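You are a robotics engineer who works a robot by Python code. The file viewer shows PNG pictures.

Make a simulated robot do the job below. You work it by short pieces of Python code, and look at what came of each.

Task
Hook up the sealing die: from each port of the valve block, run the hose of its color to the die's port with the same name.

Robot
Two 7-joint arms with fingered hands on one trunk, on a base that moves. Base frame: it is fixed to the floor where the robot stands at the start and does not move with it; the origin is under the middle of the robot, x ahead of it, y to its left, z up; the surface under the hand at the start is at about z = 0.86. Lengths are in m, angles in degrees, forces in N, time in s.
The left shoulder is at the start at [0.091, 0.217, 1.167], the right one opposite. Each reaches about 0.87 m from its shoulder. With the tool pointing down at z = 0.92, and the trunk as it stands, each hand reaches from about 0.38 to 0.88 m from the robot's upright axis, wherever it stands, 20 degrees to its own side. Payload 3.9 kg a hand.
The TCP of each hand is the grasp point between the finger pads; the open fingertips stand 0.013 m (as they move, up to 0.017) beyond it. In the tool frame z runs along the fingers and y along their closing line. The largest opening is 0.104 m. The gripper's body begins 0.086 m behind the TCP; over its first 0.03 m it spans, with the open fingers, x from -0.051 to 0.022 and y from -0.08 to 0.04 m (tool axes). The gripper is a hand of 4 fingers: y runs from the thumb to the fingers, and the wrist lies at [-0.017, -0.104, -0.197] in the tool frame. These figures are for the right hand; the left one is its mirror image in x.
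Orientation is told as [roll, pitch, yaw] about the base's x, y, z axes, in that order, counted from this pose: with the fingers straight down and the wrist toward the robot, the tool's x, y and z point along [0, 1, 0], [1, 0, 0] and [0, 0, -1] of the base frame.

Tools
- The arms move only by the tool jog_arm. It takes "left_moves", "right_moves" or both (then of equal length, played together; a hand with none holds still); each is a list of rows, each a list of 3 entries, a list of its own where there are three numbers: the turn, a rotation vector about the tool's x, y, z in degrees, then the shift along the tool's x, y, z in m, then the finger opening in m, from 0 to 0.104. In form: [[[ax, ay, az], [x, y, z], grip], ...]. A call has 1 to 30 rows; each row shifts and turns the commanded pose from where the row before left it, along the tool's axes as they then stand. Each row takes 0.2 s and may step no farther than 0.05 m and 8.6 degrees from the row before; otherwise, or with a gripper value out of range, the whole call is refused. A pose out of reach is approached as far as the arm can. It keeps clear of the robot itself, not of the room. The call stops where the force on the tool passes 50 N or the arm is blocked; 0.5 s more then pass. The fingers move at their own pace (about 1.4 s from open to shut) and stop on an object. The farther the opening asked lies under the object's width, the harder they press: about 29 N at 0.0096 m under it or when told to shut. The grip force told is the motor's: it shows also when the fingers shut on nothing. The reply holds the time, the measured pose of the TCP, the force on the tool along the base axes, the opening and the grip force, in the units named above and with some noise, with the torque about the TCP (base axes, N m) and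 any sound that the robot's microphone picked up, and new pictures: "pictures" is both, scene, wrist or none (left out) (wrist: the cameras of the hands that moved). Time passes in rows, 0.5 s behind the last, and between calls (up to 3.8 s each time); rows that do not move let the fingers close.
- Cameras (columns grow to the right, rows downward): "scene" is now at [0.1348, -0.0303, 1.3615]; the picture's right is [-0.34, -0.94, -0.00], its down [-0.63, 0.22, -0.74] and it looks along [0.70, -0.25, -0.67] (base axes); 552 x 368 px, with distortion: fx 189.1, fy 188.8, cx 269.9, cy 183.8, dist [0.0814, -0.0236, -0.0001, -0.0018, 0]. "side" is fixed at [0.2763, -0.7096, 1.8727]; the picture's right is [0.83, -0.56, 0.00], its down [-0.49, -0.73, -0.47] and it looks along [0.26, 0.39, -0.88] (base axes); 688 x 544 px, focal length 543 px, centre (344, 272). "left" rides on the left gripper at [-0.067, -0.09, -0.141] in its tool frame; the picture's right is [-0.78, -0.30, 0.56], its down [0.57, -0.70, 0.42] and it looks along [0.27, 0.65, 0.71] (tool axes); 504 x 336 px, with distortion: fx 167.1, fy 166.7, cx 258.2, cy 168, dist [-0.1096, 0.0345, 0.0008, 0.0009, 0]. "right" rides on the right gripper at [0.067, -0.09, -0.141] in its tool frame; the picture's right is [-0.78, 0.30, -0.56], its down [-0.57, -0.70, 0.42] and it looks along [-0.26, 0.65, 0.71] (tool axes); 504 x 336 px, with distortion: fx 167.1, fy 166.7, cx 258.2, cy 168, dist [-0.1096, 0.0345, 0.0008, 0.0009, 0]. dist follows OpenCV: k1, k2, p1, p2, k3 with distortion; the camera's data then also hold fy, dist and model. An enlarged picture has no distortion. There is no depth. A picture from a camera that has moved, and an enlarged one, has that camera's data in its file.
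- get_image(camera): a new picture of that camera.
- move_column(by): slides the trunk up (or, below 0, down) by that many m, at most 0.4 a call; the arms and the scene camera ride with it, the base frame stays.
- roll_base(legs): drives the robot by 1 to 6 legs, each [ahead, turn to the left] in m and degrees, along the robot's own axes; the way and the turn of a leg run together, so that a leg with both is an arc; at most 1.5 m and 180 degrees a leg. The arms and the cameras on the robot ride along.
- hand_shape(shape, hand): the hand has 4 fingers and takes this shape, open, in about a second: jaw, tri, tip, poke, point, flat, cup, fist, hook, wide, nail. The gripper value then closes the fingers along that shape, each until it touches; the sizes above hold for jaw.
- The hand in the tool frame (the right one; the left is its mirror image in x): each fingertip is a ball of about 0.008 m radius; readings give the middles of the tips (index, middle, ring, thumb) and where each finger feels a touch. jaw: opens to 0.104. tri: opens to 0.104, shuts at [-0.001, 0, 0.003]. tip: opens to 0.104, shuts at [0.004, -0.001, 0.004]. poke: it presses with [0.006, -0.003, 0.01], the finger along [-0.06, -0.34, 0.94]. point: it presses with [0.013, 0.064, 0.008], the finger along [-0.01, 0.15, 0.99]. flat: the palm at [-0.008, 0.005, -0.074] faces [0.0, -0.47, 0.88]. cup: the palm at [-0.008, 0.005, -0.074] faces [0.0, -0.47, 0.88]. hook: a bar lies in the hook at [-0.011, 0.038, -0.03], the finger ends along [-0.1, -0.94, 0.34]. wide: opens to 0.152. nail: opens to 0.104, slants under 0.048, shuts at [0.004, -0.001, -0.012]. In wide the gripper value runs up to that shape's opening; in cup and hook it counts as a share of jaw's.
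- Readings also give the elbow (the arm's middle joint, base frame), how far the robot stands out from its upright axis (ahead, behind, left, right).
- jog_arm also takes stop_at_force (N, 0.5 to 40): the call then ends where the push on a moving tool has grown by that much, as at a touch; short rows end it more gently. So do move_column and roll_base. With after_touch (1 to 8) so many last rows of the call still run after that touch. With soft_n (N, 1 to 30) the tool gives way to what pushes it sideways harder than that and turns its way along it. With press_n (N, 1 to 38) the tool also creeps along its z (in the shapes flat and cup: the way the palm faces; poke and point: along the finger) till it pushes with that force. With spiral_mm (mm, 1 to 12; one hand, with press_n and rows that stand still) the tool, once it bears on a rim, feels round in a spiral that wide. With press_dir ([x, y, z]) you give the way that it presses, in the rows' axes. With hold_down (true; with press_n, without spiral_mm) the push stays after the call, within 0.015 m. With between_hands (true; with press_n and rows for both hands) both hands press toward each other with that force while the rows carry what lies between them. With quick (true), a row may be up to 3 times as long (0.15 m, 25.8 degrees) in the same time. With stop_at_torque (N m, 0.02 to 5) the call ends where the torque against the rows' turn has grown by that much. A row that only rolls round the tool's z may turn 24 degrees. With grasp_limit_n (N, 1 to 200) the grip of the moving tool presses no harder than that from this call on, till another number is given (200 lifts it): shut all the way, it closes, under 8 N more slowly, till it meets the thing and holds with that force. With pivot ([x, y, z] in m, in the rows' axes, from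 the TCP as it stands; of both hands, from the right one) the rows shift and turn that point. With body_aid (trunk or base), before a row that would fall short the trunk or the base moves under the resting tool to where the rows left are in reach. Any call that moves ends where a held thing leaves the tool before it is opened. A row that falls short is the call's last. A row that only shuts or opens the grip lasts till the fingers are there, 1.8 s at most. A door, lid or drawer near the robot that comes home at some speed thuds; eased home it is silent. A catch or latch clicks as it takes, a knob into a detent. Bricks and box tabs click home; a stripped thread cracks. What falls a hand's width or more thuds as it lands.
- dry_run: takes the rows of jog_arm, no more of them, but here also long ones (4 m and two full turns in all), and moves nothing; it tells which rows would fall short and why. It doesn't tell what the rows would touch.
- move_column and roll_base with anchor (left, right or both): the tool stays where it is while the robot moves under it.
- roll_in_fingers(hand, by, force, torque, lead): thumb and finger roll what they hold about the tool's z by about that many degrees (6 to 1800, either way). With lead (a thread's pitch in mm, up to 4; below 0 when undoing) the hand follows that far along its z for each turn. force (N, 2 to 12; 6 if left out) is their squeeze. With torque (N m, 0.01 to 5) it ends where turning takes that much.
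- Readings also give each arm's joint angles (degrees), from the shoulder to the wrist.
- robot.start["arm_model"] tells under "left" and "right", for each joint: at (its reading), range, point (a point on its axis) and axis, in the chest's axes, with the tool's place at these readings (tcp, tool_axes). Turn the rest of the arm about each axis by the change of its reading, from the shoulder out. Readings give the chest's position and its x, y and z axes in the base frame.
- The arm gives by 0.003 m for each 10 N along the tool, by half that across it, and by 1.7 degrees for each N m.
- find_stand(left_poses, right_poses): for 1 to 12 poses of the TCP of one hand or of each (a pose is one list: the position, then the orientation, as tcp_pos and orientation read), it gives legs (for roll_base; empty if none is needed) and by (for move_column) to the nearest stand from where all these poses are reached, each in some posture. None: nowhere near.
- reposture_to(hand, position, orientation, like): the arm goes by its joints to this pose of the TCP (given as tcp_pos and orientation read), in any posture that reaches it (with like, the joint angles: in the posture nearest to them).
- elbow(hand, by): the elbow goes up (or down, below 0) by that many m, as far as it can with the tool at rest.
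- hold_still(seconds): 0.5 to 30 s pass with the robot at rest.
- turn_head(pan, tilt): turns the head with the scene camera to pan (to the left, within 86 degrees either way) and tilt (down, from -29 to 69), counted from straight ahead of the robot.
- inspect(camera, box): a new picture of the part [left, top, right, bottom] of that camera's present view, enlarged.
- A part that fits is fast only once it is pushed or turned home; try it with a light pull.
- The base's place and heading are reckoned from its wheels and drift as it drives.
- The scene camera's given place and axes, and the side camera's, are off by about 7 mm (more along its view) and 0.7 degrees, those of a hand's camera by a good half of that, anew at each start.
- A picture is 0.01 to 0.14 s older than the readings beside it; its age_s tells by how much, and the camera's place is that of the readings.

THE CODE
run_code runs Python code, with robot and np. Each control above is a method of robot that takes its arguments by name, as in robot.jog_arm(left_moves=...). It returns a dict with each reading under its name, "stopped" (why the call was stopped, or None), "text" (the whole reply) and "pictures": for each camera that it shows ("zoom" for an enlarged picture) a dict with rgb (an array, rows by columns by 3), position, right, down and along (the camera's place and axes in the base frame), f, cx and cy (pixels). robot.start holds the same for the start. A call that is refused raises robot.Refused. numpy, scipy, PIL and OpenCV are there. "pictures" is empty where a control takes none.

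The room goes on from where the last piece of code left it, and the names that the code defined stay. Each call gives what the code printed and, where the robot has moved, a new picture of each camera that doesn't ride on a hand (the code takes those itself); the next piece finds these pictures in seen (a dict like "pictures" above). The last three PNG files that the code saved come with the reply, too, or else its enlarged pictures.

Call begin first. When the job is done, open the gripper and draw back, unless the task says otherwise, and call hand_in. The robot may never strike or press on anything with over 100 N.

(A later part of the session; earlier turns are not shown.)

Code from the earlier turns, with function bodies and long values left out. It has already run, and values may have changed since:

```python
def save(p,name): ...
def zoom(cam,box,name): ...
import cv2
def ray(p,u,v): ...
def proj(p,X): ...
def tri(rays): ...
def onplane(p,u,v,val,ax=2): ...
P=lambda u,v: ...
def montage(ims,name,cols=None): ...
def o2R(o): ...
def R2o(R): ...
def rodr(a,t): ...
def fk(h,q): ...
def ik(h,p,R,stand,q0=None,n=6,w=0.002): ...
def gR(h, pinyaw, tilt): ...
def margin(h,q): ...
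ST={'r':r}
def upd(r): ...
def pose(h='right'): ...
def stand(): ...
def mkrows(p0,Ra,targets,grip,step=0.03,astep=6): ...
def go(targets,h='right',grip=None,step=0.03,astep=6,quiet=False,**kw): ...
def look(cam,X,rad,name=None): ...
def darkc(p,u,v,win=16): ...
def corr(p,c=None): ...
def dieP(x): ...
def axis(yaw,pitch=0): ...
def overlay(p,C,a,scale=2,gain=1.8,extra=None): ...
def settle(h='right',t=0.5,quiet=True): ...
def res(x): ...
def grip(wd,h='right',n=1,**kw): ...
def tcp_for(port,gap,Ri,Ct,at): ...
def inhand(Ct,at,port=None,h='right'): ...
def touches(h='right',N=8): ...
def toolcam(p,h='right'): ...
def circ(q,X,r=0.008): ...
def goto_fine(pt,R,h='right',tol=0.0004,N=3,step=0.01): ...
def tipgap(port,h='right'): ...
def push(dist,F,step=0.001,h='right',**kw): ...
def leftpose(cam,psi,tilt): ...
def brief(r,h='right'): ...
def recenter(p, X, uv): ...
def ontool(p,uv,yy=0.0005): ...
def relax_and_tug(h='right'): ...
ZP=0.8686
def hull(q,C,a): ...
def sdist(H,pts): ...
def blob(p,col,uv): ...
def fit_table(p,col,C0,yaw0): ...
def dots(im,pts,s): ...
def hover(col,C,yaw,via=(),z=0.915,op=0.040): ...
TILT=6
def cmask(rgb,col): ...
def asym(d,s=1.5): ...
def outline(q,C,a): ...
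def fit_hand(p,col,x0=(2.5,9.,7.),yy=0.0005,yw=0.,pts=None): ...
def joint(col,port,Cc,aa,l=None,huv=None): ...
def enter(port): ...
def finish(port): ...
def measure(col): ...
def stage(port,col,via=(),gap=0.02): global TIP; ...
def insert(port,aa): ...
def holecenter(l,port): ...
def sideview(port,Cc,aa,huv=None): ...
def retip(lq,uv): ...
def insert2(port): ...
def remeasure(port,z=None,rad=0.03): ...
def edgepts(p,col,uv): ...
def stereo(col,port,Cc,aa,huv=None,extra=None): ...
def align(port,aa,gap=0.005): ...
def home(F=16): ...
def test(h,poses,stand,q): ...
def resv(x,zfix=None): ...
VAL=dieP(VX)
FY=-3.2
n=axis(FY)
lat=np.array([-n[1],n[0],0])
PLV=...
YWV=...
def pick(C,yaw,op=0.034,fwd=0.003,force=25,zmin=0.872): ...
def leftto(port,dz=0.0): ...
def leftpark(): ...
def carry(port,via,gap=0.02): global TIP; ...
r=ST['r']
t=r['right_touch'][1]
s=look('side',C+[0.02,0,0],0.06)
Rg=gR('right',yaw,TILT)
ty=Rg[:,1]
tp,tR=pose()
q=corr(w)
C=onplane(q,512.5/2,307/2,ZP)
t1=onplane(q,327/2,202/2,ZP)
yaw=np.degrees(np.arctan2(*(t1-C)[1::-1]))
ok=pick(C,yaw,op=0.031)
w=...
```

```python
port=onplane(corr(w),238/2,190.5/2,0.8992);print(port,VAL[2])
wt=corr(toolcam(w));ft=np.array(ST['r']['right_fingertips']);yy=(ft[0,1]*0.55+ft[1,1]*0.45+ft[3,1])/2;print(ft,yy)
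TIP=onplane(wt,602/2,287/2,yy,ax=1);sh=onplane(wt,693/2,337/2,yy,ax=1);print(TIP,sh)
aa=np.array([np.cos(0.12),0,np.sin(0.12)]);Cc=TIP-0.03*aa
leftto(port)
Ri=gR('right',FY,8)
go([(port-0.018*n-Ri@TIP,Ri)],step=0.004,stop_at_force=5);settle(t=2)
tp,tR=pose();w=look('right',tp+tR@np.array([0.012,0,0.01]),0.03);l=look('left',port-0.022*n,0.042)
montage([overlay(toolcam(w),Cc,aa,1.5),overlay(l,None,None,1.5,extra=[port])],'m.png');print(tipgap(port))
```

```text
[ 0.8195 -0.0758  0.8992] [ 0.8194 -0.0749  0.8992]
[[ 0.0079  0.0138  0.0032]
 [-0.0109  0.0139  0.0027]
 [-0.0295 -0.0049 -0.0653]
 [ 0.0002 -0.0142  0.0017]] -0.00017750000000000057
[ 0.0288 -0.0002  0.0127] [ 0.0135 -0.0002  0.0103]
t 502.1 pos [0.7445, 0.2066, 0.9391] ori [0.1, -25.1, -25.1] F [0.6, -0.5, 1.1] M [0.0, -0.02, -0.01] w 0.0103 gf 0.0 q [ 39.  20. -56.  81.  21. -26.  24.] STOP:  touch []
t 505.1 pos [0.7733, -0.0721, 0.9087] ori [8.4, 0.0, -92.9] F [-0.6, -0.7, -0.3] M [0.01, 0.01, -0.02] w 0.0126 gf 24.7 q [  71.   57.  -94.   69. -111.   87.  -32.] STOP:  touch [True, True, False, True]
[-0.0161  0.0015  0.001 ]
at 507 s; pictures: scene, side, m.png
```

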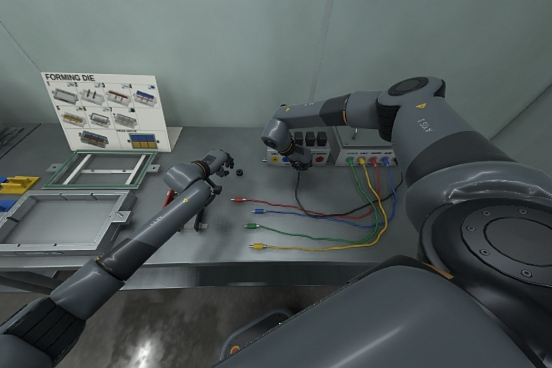

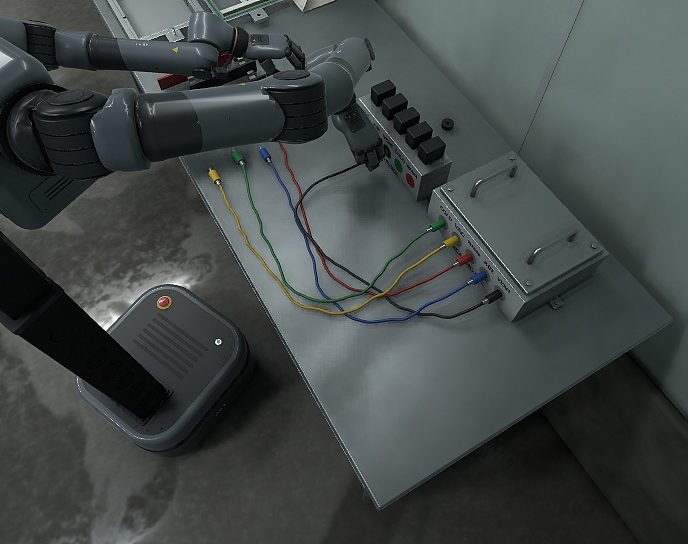

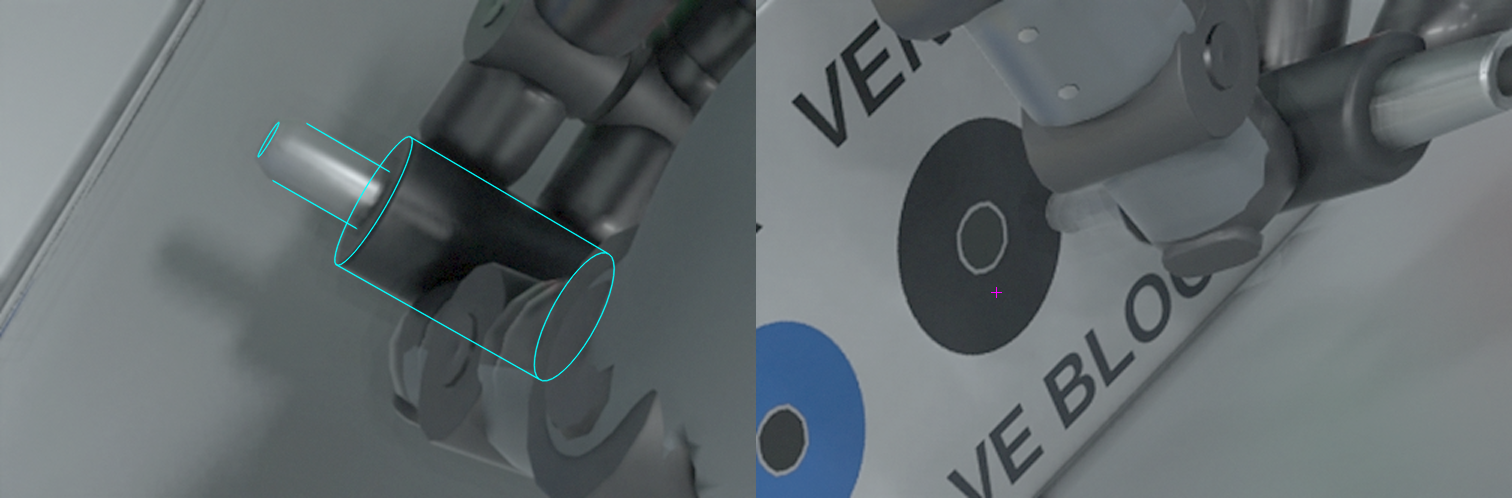

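```python
lq=recenter(l,port,((982-756)/1.5,237/1.5))
print('model tip px',proj(lq,tp+tR@TIP)*1.5)
J=np.stack([(proj(lq,port+v*0.001)[0]-proj(lq,port)[0])*1.5 for v in (lat,np.array([0,0,1.]),n)],1);print(J)
montage([overlay(lq,tp+tR@Cc,tR@aa,2.5,extra=[port])],'m.png')
```

```text
model tip px [[313.461  209.4449]]
[[-4.0343 -2.4194 -5.6708]
 [ 4.1746 -5.4286  1.6827]]
at 507 s; pictures: m.png
```

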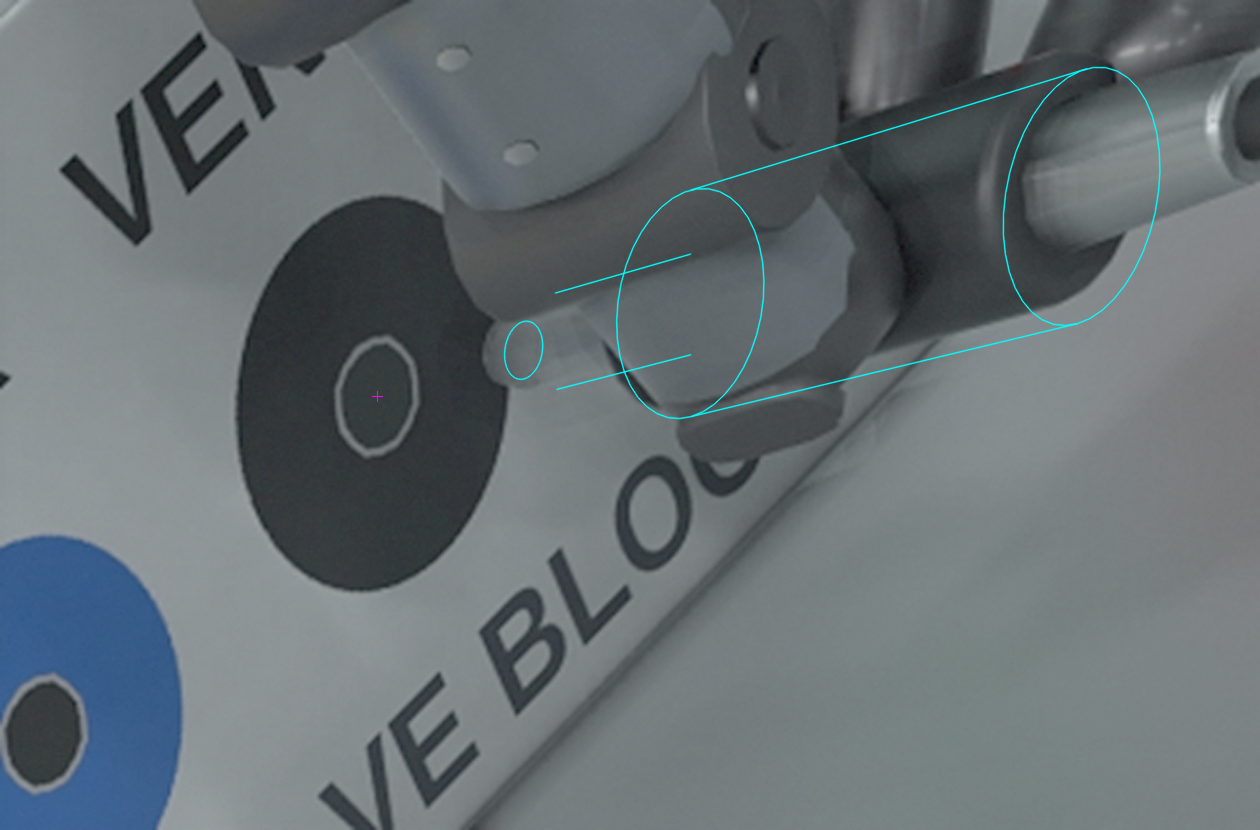

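```python
TIP=np.array([0.0294,-0.0018,0.0109])
align(port,aa)
ims=enter(port);montage(ims,'m.png')
```

```text
axis in world [ 0.9983 -0.0558  0.0175] [ 0.9984 -0.0558  0.    ]
 g [-0.0101 -0.0021  0.0011]
 g [-0.0064  0.0001 -0.0007]
aligned [-0.0064  0.0001 -0.0007]
t 514.1 pos [0.7875, -0.0755, 0.9053] ori [7.9, -0.1, -93.6] F [-1.9, -1.0, -0.8] M [-0.02, 0.0, 0.0] w 0.0128 gf 25.3 q [  70.   55.  -93.   63. -111.   86.  -35.] STOP: stopped in row 12 (right hand): the force on the tool changed by as mu touch [True, True, False, True]
depth,lat,z [-0.0014  0.0001 -0.0007]
t 514.7 pos [0.7875, -0.0754, 0.9052] ori [7.9, -0.1, -93.6] F [-2.15, -0.42, 0.19] M [-0.01, 0.03, -0.04] w 0.0128 gf 25.0 q [  70.   55.  -93.   63. -111.   86.  -35.] STOP:  touch [True, True, False, True]
at 515 s; pictures: scene, side, m.png
```

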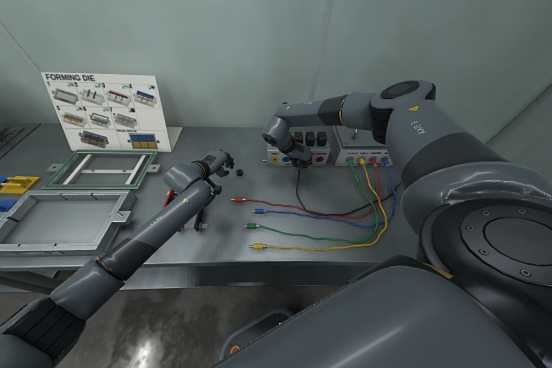

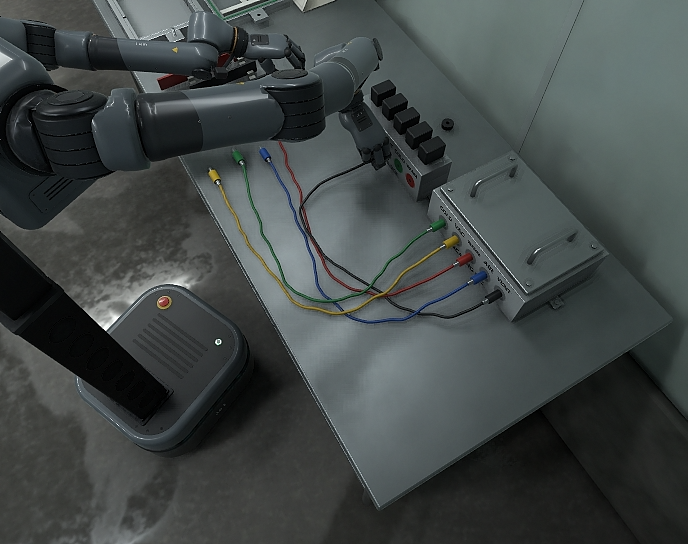

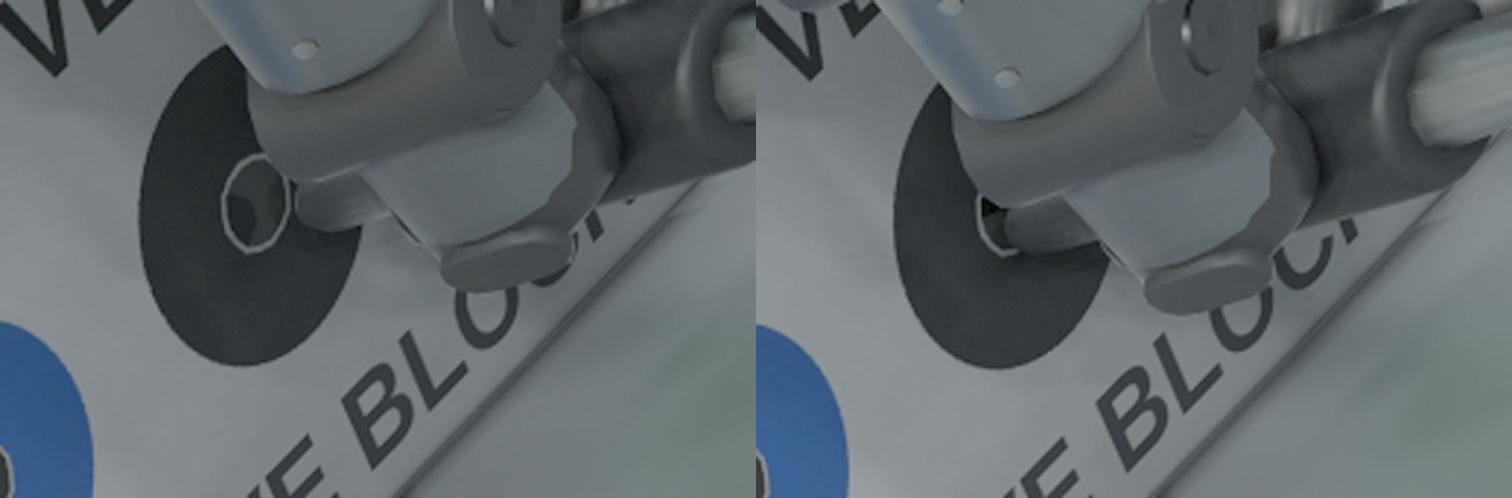

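```python
def retry(port,dl,dz):
    tp,tR=pose();go([(tp-n*0.004,tR)],step=0.002,quiet=True);settle(t=0.6)
    tp,tR=pose();go([(tp+lat*dl+[0,0,dz],tR)],step=0.002,quiet=True);settle(t=1);print(tipgap(port))
    return enter(port)
port=port-n*0.0014
ims=retry(port,0.0003,0.0024);montage(ims,'m.png')
```

```text
[-0.0014  0.0004  0.0001]
t 521.7 pos [0.7974, -0.0755, 0.9085] ori [7.7, 0.0, -93.1] F [-1.8, 0.7, 0.3] M [0.04, 0.04, 0.02] w 0.0127 gf 24.5 q [  71.   54.  -93.   61. -110.   86.  -37.] STOP: stopped in row 15 (right hand): the force on the tool changed by as mu touch [True, True, False, True]
depth,lat,z [0.0099 0.001  0.0024]
t 522.3 pos [0.7974, -0.0755, 0.9085] ori [7.7, 0.0, -93.1] F [-2.8, 1.2, 0.26] M [-0.01, 0.02, 0.03] w 0.0127 gf 25.1 q [  71.   54.  -93.   61. -110.   86.  -37.] STOP:  touch [True, True, False, True]
at 522 s; pictures: scene, side, m.png
```

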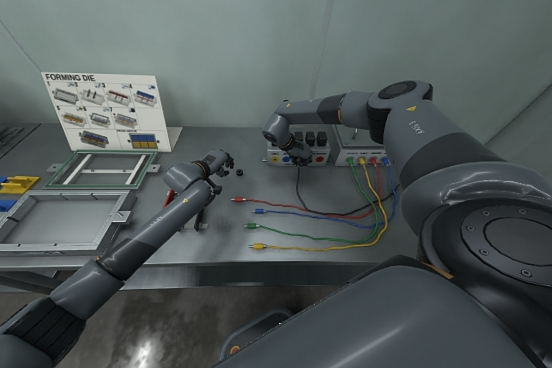

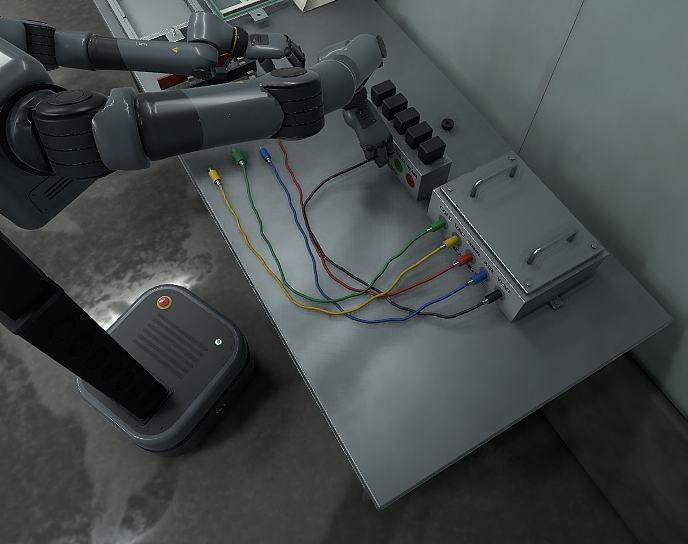

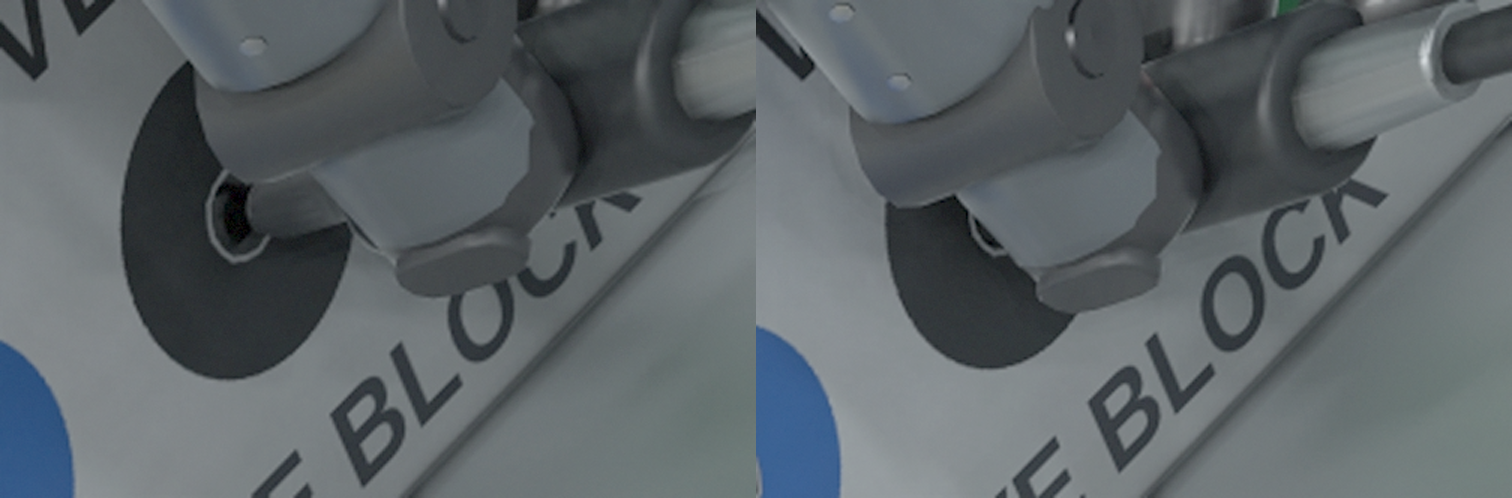

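```python
def regrip(port,back,down):
    global TIP
    tp,tR=pose();tipw=tp+tR@TIP
    go([(tp-n*0.001,tR)],step=0.001,quiet=True)
    grip(0.026,n=2);settle(t=0.5)
    tp,tR=pose();go([(tp-n*back-[0,0,down],tR)],step=0.002,stop_at_force=4);settle(t=1)
    grip(0.0,grasp_limit_n=26,n=3);r=settle(t=0.8,quiet=False)
    tp,tR=pose();TIP=tR.T@(tipw-tp);print('TIP',TIP,r['right_fingertips'])
    l=look('left',port-0.018*n,0.035);w=look('right',port-0.018*n,0.035)
    return [overlay(l,None,None,1.5),overlay(w,tipw-0.03*n,n,1.5)]
ims=regrip(port,0.0035,0.004)
if home(): ims+=finish(port)
montage(ims,'m.png',2)
```

```text
t 524.4 pos [0.7967, -0.0758, 0.908] ori [7.7, -0.1, -93.2] F [-0.41, 0.72, 0.22] M [-0.01, 0.01, 0.01] w 0.0265 gf 0.1 q [  71.   54.  -93.   61. -110.   86.  -37.] STOP:  touch []
t 525.9 pos [0.7919, -0.0753, 0.9032] ori [7.7, -0.1, -93.2] F [0.3, 0.5, 0.1] M [-0.03, -0.03, 0.02] w 0.0266 gf 0.0 q [  70.   54.  -93.   62. -111.   86.  -36.] STOP:  touch []
t 528.4 pos [0.7919, -0.075, 0.9032] ori [7.7, -0.1, -93.2] F [-0.06, 0.14, 0.1] M [0.01, 0.02, -0.04] w 0.0115 gf 25.9 q [  70.   54.  -93.   62. -111.   86.  -36.] STOP:  touch [True, True, False, True]
t 529.2 pos [0.7919, -0.075, 0.9032] ori [7.7, -0.1, -93.2] F [0.16, 1.09, -0.01] M [-0.04, -0.01, 0.03] w 0.0113 gf 25.9 q [  70.   54.  -93.   62. -111.   86.  -36.] STOP:  touch [True, True, False, True]
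TIP [ 0.0356 -0.0017  0.0064] [[0.0079, 0.0138, 0.004], [-0.0108, 0.0131, 0.0038], [-0.0301, -0.0057, -0.064], [0.0007, -0.0139, 0.0019]]
t 533.0 pos [0.798, -0.0748, 0.9033] ori [7.3, -0.3, -93.3] F [-6.4, 1.3, -0.3] M [0.03, 0.03, 0.0] w 0.0108 gf 26.1 q [  70.   53.  -93.   58. -110.   86.  -38.] STOP: stopped in row 16 (right hand): the force on the tool changed by as mu touch [True, True, False, True]
   heard snap
depth,lat,z [0.0159 0.0014 0.0023]
heard snap
relaxed -1.8013676881675014 [0.0157 0.0013 0.0026]
t 538.4 pos [0.7975, -0.0753, 0.9038] ori [7.5, -0.2, -93.3] F [1.3, 2.2, 1.3] M [-0.04, 0.02, 0.02] w 0.0107 gf 25.6 q [  70.   54.  -93.   60. -111.   86.  -37.] STOP: stopped in row 5 (right hand): the force on the tool changed by as muc touch [True, True, False, True]
depth,lat,z [0.0155 0.0009 0.0029]
pull 0.3951385297759072 None
t 540.2 pos [0.7981, -0.0759, 0.9032] ori [7.4, -0.2, -93.3] F [1.3, 2.0, 0.5] M [-0.02, -0.02, 0.0] w 0.0107 gf 25.6 q [  70.   54.  -93.   60. -111.   86.  -37.] STOP: stopped in row 4 (right hand): the force on the tool changed by as muc touch [True, True, False, True]
depth,lat,z [0.0161 0.0003 0.0022]
pull 1.7716929187389443 [0.0161 0.0002 0.0023] None
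t 542.9 pos [0.7988, -0.0764, 0.9039] ori [7.5, -0.2, -93.4] F [-0.22, 0.77, -0.51] M [-0.02, -0.03, -0.03] w 0.0267 gf 0.1 q [  70.   54.  -93.   59. -111.   86.  -37.] STOP:  touch []
t 545.1 pos [0.7867, -0.0747, 0.933] ori [7.5, -0.1, -93.3] F [0.6, -0.2, 0.5] M [0.0, -0.01, 0.03] w 0.0265 gf 0.1 q [  73.   58.  -93.   67. -110.   89.  -35.] STOP:  touch []
at 548 s; pictures: scene, side, m.png
```

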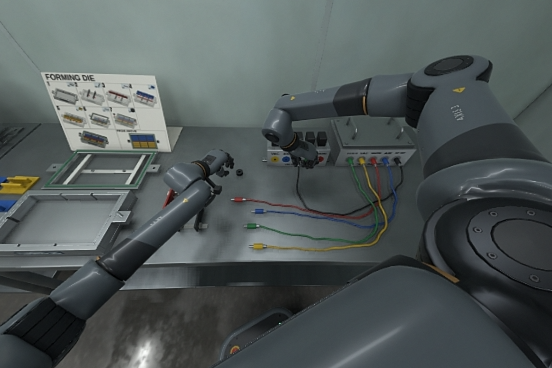

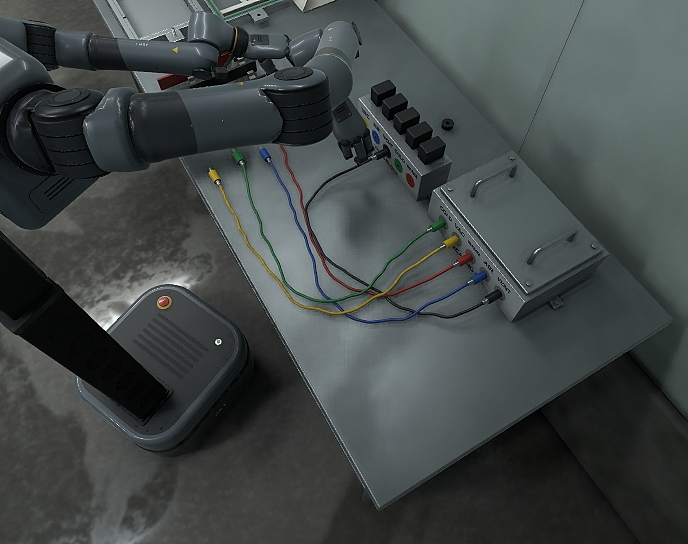

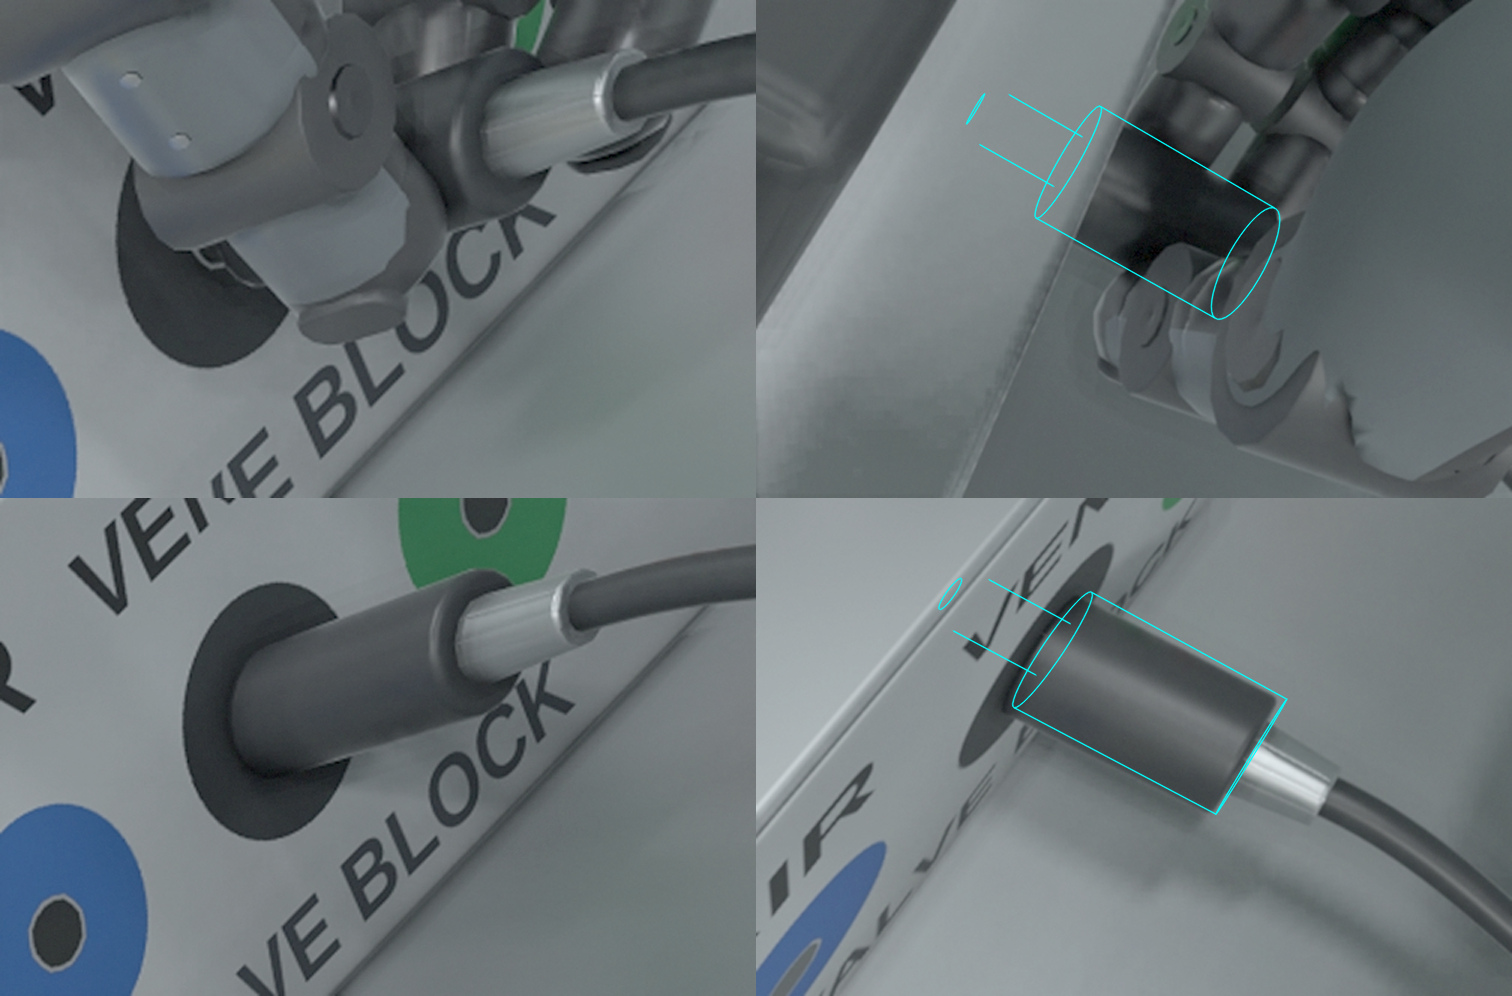

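```python
leftpark()
for k in PLV: PLV[k]=PLV[k]+[-0.0008,-0.004,0]
C,yaw,im=hover('red',PLV['red'],YWV['red'],via=[([0.69,0.05,0.98],gR('right',40,TILT)),([0.645,0.16,0.95],gR('right',80,TILT))])
montage([im],'m.png')
```

```text
t 552.2 pos [0.639, 0.5188, 1.1214] ori [-0.3, -25.2, -4.8] F [-0.2, 0.6, -0.6] M [-0.01, 0.01, -0.04] w 0.0103 gf 0.1 q [ 27.  68. -30. 114.  49. -36.  27.] STOP:  touch []
t 556.4 pos [0.6365, 0.1678, 0.9135] ori [5.6, -0.1, -1.3] F [0.4, 0.3, -0.6] M [-0.01, -0.01, 0.0] w 0.0385 gf 0.0 q [  79.   50.  -99.  104. -140.   65.  -65.] STOP:  touch []
table fit [645.5758 172.3898  86.2698] rms 0.5950708011372126
at 558 s; pictures: scene, side, m.png
```

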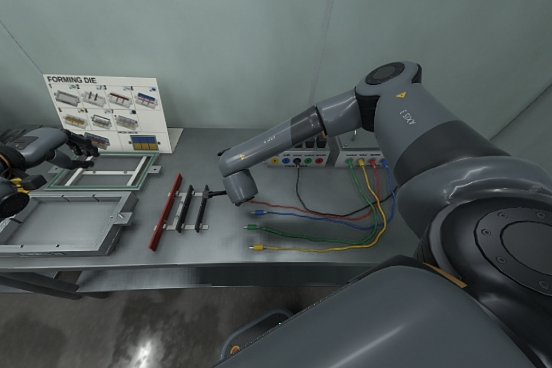

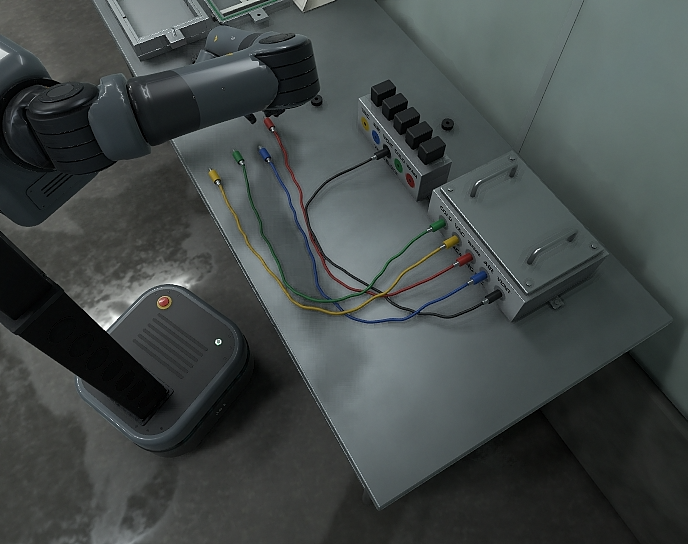

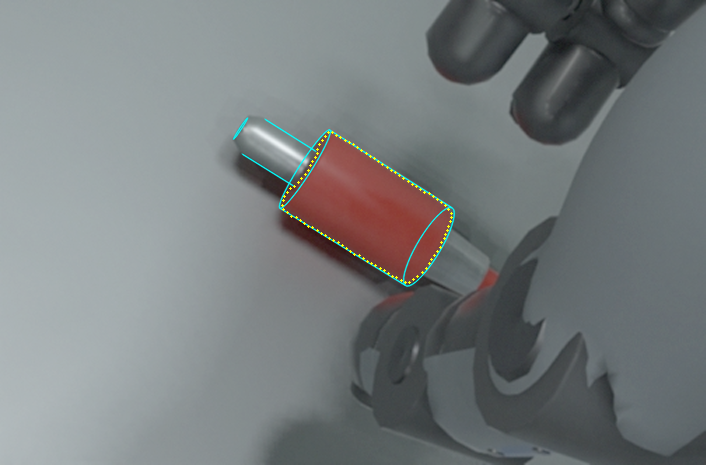

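```python
ok=pick(C,yaw,fwd=0.0042)
if ok:
    port=VAL[4].copy()
    carry(port,[([0.66,0.13,1.0],gR('right',75,7)),([0.71,0.02,1.06],gR('right',45,7)),([0.735,-0.10,1.06],gR('right',10,7)),([0.735,-0.165,1.02],gR('right',FY,7))])
    P2,im0=remeasure(port)
    Cc,aa,im=measure('red')
    montage([im0,im],'m.png')
```

```text
t 565.3 pos [0.6442, 0.1678, 0.8743] ori [6.1, 0.1, -3.8] F [0.7, -0.7, 2.6] M [-0.05, -0.05, 0.0] w 0.0351 gf 0.2 q [  75.   47. -100.   99. -142.   64.  -63.] STOP: stopped in row 9 (right hand): the force on the tool changed by as muc touch [False, True, False, False]
xy err [0.0014 0.0004]
t 567.2 pos [0.6445, 0.1686, 0.8741] ori [6.1, 0.2, -3.8] F [0.09, -0.12, 1.09] M [-0.01, 0.0, -0.01] w 0.0201 gf 1.6 q [  75.   47. -100.   99. -142.   64.  -63.] STOP:  touch []
t 568.6 pos [0.644, 0.1688, 0.8745] ori [6.3, 0.2, -3.9] F [0.12, 0.21, 1.83] M [0.02, 0.01, 0.01] w 0.0105 gf 24.8 q [  75.   47. -100.   99. -142.   64.  -63.] STOP:  touch [True, True, False, True]
t 570.3 pos [0.6445, 0.1681, 0.9121] ori [6.1, 0.2, -3.8] F [-0.8, -0.2, -0.7] M [0.0, 0.01, 0.06] w 0.0103 gf 25.3 q [  79.   51.  -98.  103. -138.   66.  -65.] STOP:  touch [True, True, False, True]
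t 580.9 pos [0.7294, -0.167, 0.9384] ori [8.0, -0.3, -93.4] F [0.6, 0.6, 0.1] M [0.01, -0.04, 0.0] w 0.0102 gf 25.0 q [  72.   77.  -98.   88. -111.   84.  -31.] STOP:  touch [True, True, False, True]
port [ 0.8141 -0.1724  0.8992] -> [ 0.8133 -0.172   0.8992]
tips [[0.0076, 0.0131, 0.0037], [-0.0108, 0.0116, 0.0043], [-0.0002, -0.0149, 0.0031]]
yy -0.0012374999999999999
hand fit [4.6221 8.3443 0.8431] inliers 0.53
at 582 s; pictures: scene, side, m.png
```

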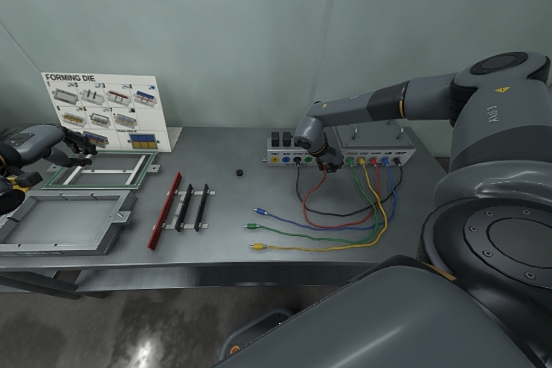

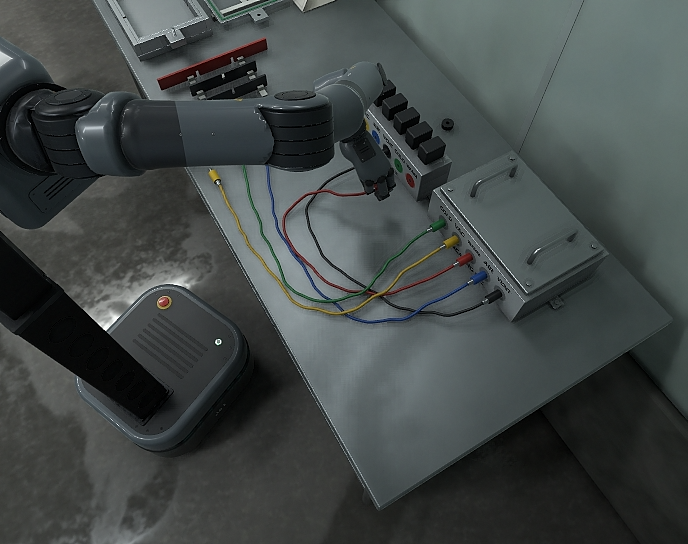

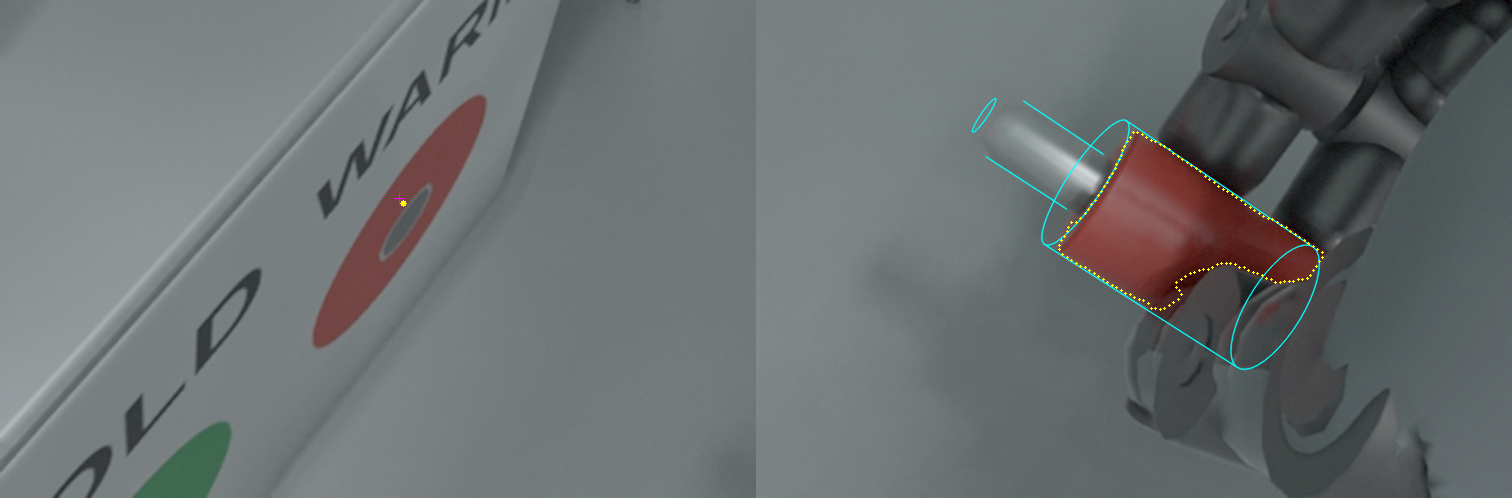

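```python
def ringhole(p,col,port):
    m=cmask(p['rgb'],col) if True else None
    f=cv2.GaussianBlur(p['rgb'].astype(np.float32),(0,0),0.8);r_,g_,b_=f[...,0],f[...,1],f[...,2]
    v={'red':r_-np.maximum(g_,b_),'blue':b_-np.maximum(r_,g_),'green':g_-np.maximum(r_,b_),'yellow':np.minimum(r_,g_)-b_}[col]
    uv=proj(corr(p),port)[0];u,vv=int(uv[0]),int(uv[1]);sub=v[max(0,vv-70):vv+70,max(0,u-70):u+70]
    m=(v>0.45*np.percentile(sub,92)).astype(np.uint8)
    cs,hi=cv2.findContours(m,cv2.RETR_CCOMP,cv2.CHAIN_APPROX_NONE);best=None
    for c_,h_ in zip(cs,hi[0]):
        if h_[3]>=0 and cv2.contourArea(c_)>60:
            M=cv2.moments(c_);cc=np.array([M['m10'],M['m01']])/M['m00'];d=np.linalg.norm(cc-uv)
            if best is None or d<best[0]: best=(d,cc)
    return best[1]
def remeasure(port,col):
    w=look('right',port,0.03);c_=ringhole(w,col,port);X=onplane(corr(w),*c_,port[2]);print('port',port,'->',X,c_*1.5);return X
port=remeasure(VAL[4],'red')
CURCOL='red'
def holecenter(l,port): return ringhole(l,CURCOL,port)
Cc,aa,im=measure('red')
aa=np.array([1,0.06,0.11]);aa/=np.linalg.norm(aa);Cc=np.array([0.004,-0.001,0.008]);TIP=Cc+0.03*aa
leftto(port)
Ri=gR('right',FY,8)
go([(port-0.02*n-Ri@TIP,Ri)],step=0.004,stop_at_force=5);settle(t=2)
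Cc,aa,ims=stereo('red',port,Cc,aa);montage(ims,'m.png');TIP=Cc+0.03*aa;print(TIP,tipgap(port),ST['r']['right_fingertips'])
```

```text
port [ 0.8141 -0.1724  0.8992] -> [ 0.8119 -0.17    0.8992] [405.0697 221.4809]
tips [[0.0076, 0.0131, 0.0037], [-0.0108, 0.0116, 0.0043], [-0.0002, -0.0149, 0.0031]]
yy -0.0012374999999999999
hand fit [4.5722 8.4195 0.8591] inliers 0.52
t 588.0 pos [0.7363, 0.1141, 0.9393] ori [0.4, -24.7, -25.1] F [-0.2, -0.3, 0.2] M [-0.03, -0.02, 0.02] w 0.0103 gf 0.0 q [ 38.   9. -59.  76.   6. -30.  35.] STOP:  touch []
t 590.5 pos [0.7595, -0.1649, 0.9031] ori [7.9, -0.2, -93.4] F [-0.5, 0.3, 0.4] M [0.04, 0.01, 0.02] w 0.0102 gf 24.6 q [  69.   70.  -98.   76. -111.   80.  -34.] STOP:  touch [True, True, False, True]
hole offset [ -9.9875 -43.9051]
stereo [ 1.6941 -0.5733  7.6999  5.8524 -1.97  ]
[ 0.0315 -0.0016  0.0108] [-0.0201  0.0037 -0.0021] [[0.0076, 0.0131, 0.0037], [-0.0108, 0.0116, 0.0043], [-0.0297, -0.0041, -0.0641], [-0.0002, -0.0149, 0.0031]]
at 593 s; pictures: scene, side, m.png
```

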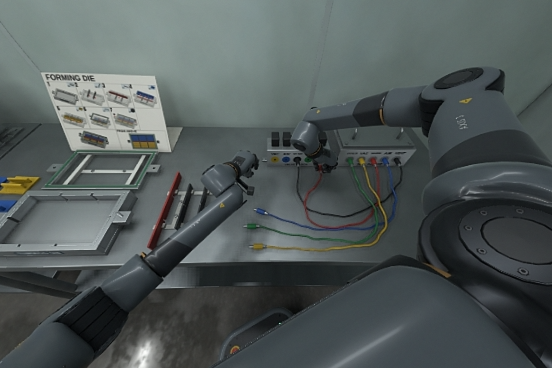

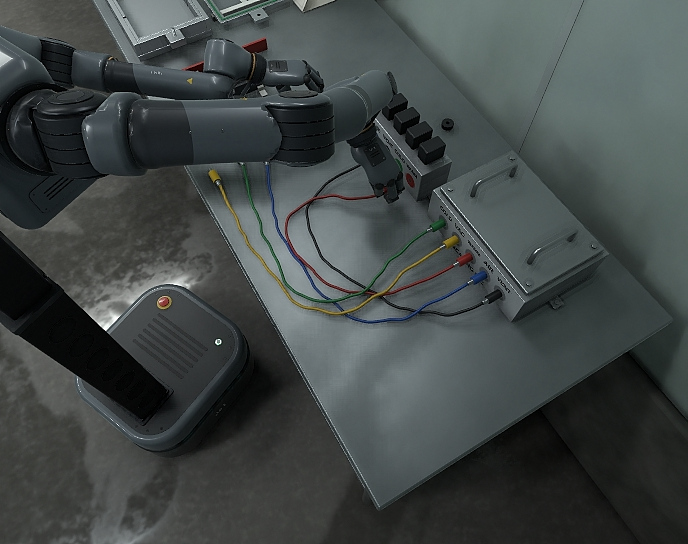

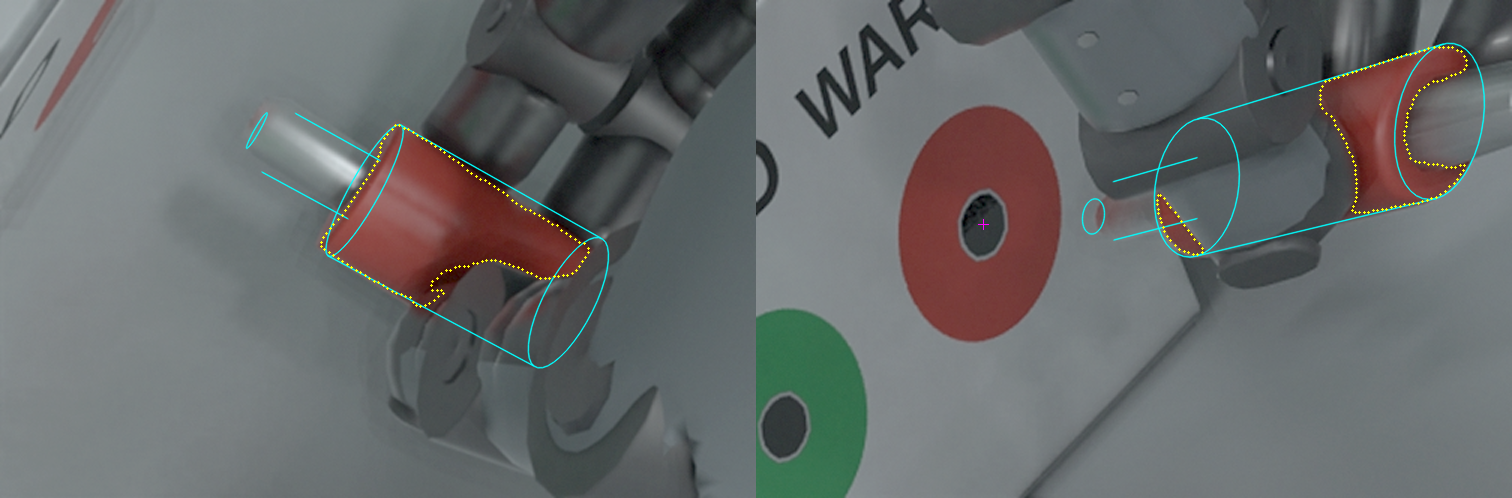

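```python
def bothviews(port):
    settle(t=0.5);tp,tR=pose();tip=tp+tR@TIP
    w=look('right',[port,tip-0.012*n],0.016);l=look('left',[port,tip-0.006*n],0.02)
    montage([overlay(w,None,None,1.5,extra=[port,tip]),overlay(l,None,None,1.5)],'m.png');return w,l
w,l=bothviews(port)
```

```text
at 594 s; pictures: scene, side, m.png
```

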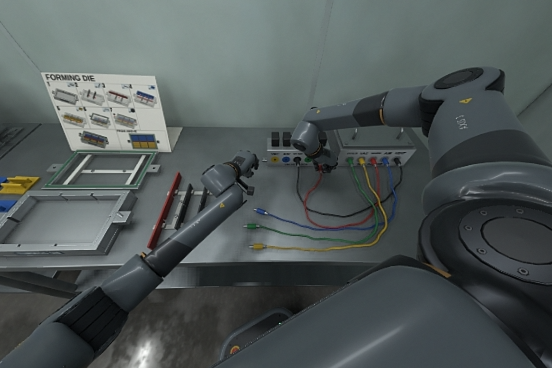

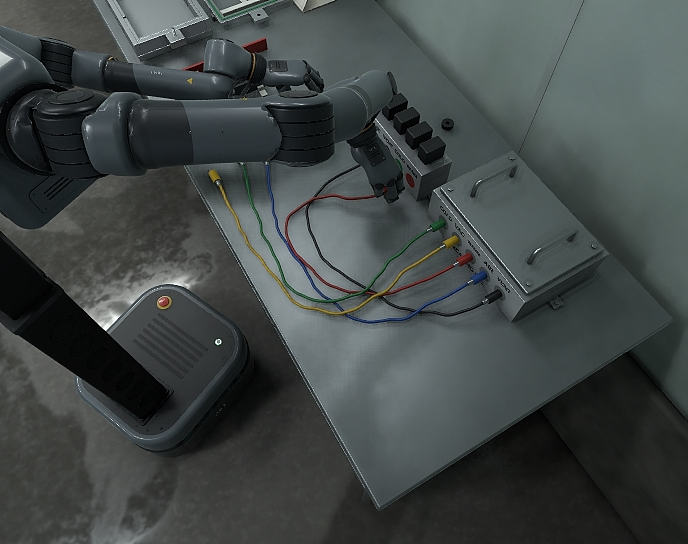

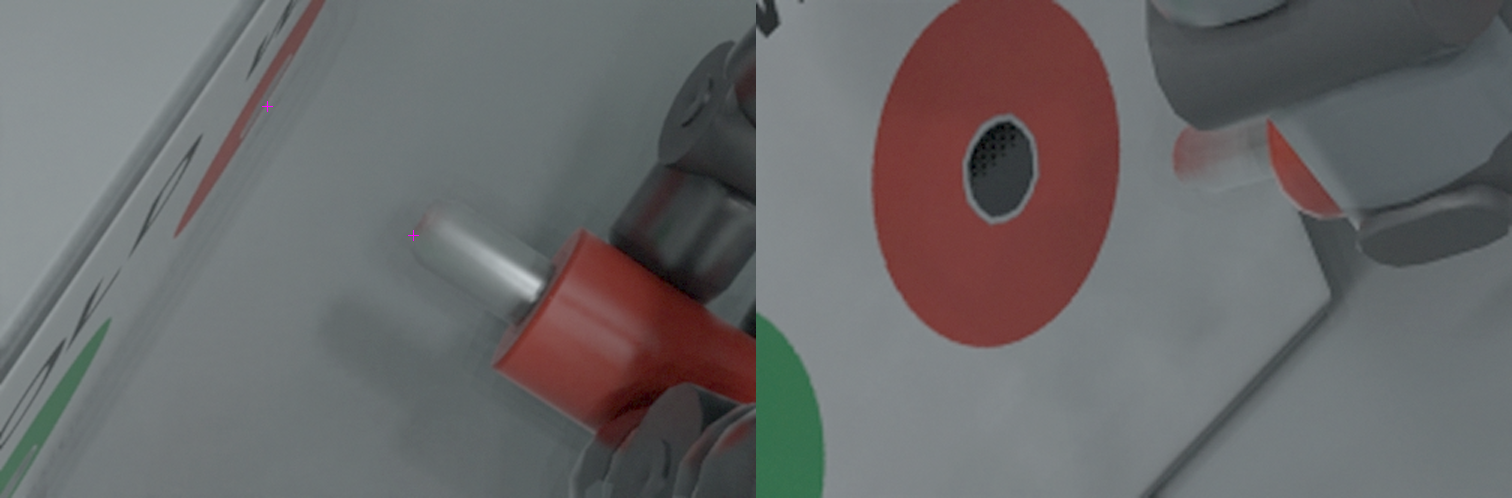

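```python
def solve(w,l,hw,tw,hl,tl,z=0.8992):
    tp,tR=pose();q=corr(w);s=lambda u:(u[0]/1.5,u[1]/1.5)
    P=onplane(q,*s(hw),z);lq=recenter(l,P,s(hl))
    X,e=tri([ray(q,*s(tw)),ray(lq,*s(tl))]);T=tR.T@(X-tp)
    print('port',P,'TIP',T,'miss',e[0]*2);return P,T
port,TIP=solve(w,l,(267,97),(420,223),(245,169),(434,155))
aa=np.array([1,0.04,0.11]);aa/=np.linalg.norm(aa)
align(port,aa)
ims=enter(port);montage(ims,'m.png')
```

```text
port [ 0.8124 -0.1709  0.8992] TIP [0.0312 0.0009 0.0119] miss 2.9980495521543158e-05
axis in world [ 0.9978 -0.0636  0.0174] [ 0.9984 -0.0558  0.    ]
 g [-0.011   0.0002 -0.0007]
 g [-0.0064  0.0003  0.0018]
 g [-0.0047 -0.0004 -0.0005]
aligned [-0.0047 -0.0004 -0.0005]
t 602.8 pos [0.7852, -0.1695, 0.9071] ori [7.4, 0.3, -91.3] F [-2.9, 0.5, 1.8] M [0.0, -0.02, -0.03] w 0.0102 gf 25.3 q [  69.   68.  -97.   70. -110.   78.  -41.] STOP:  touch [True, True, False, True]
depth,lat,z [0.0052 0.0002 0.0001]
t 603.4 pos [0.7853, -0.1694, 0.9072] ori [7.4, 0.3, -91.3] F [-3.37, -0.37, 0.86] M [0.01, -0.01, -0.01] w 0.0102 gf 25.4 q [  69.   68.  -97.   70. -110.   78.  -41.] STOP:  touch [True, True, False, True]
at 603 s; pictures: scene, side, m.png
```

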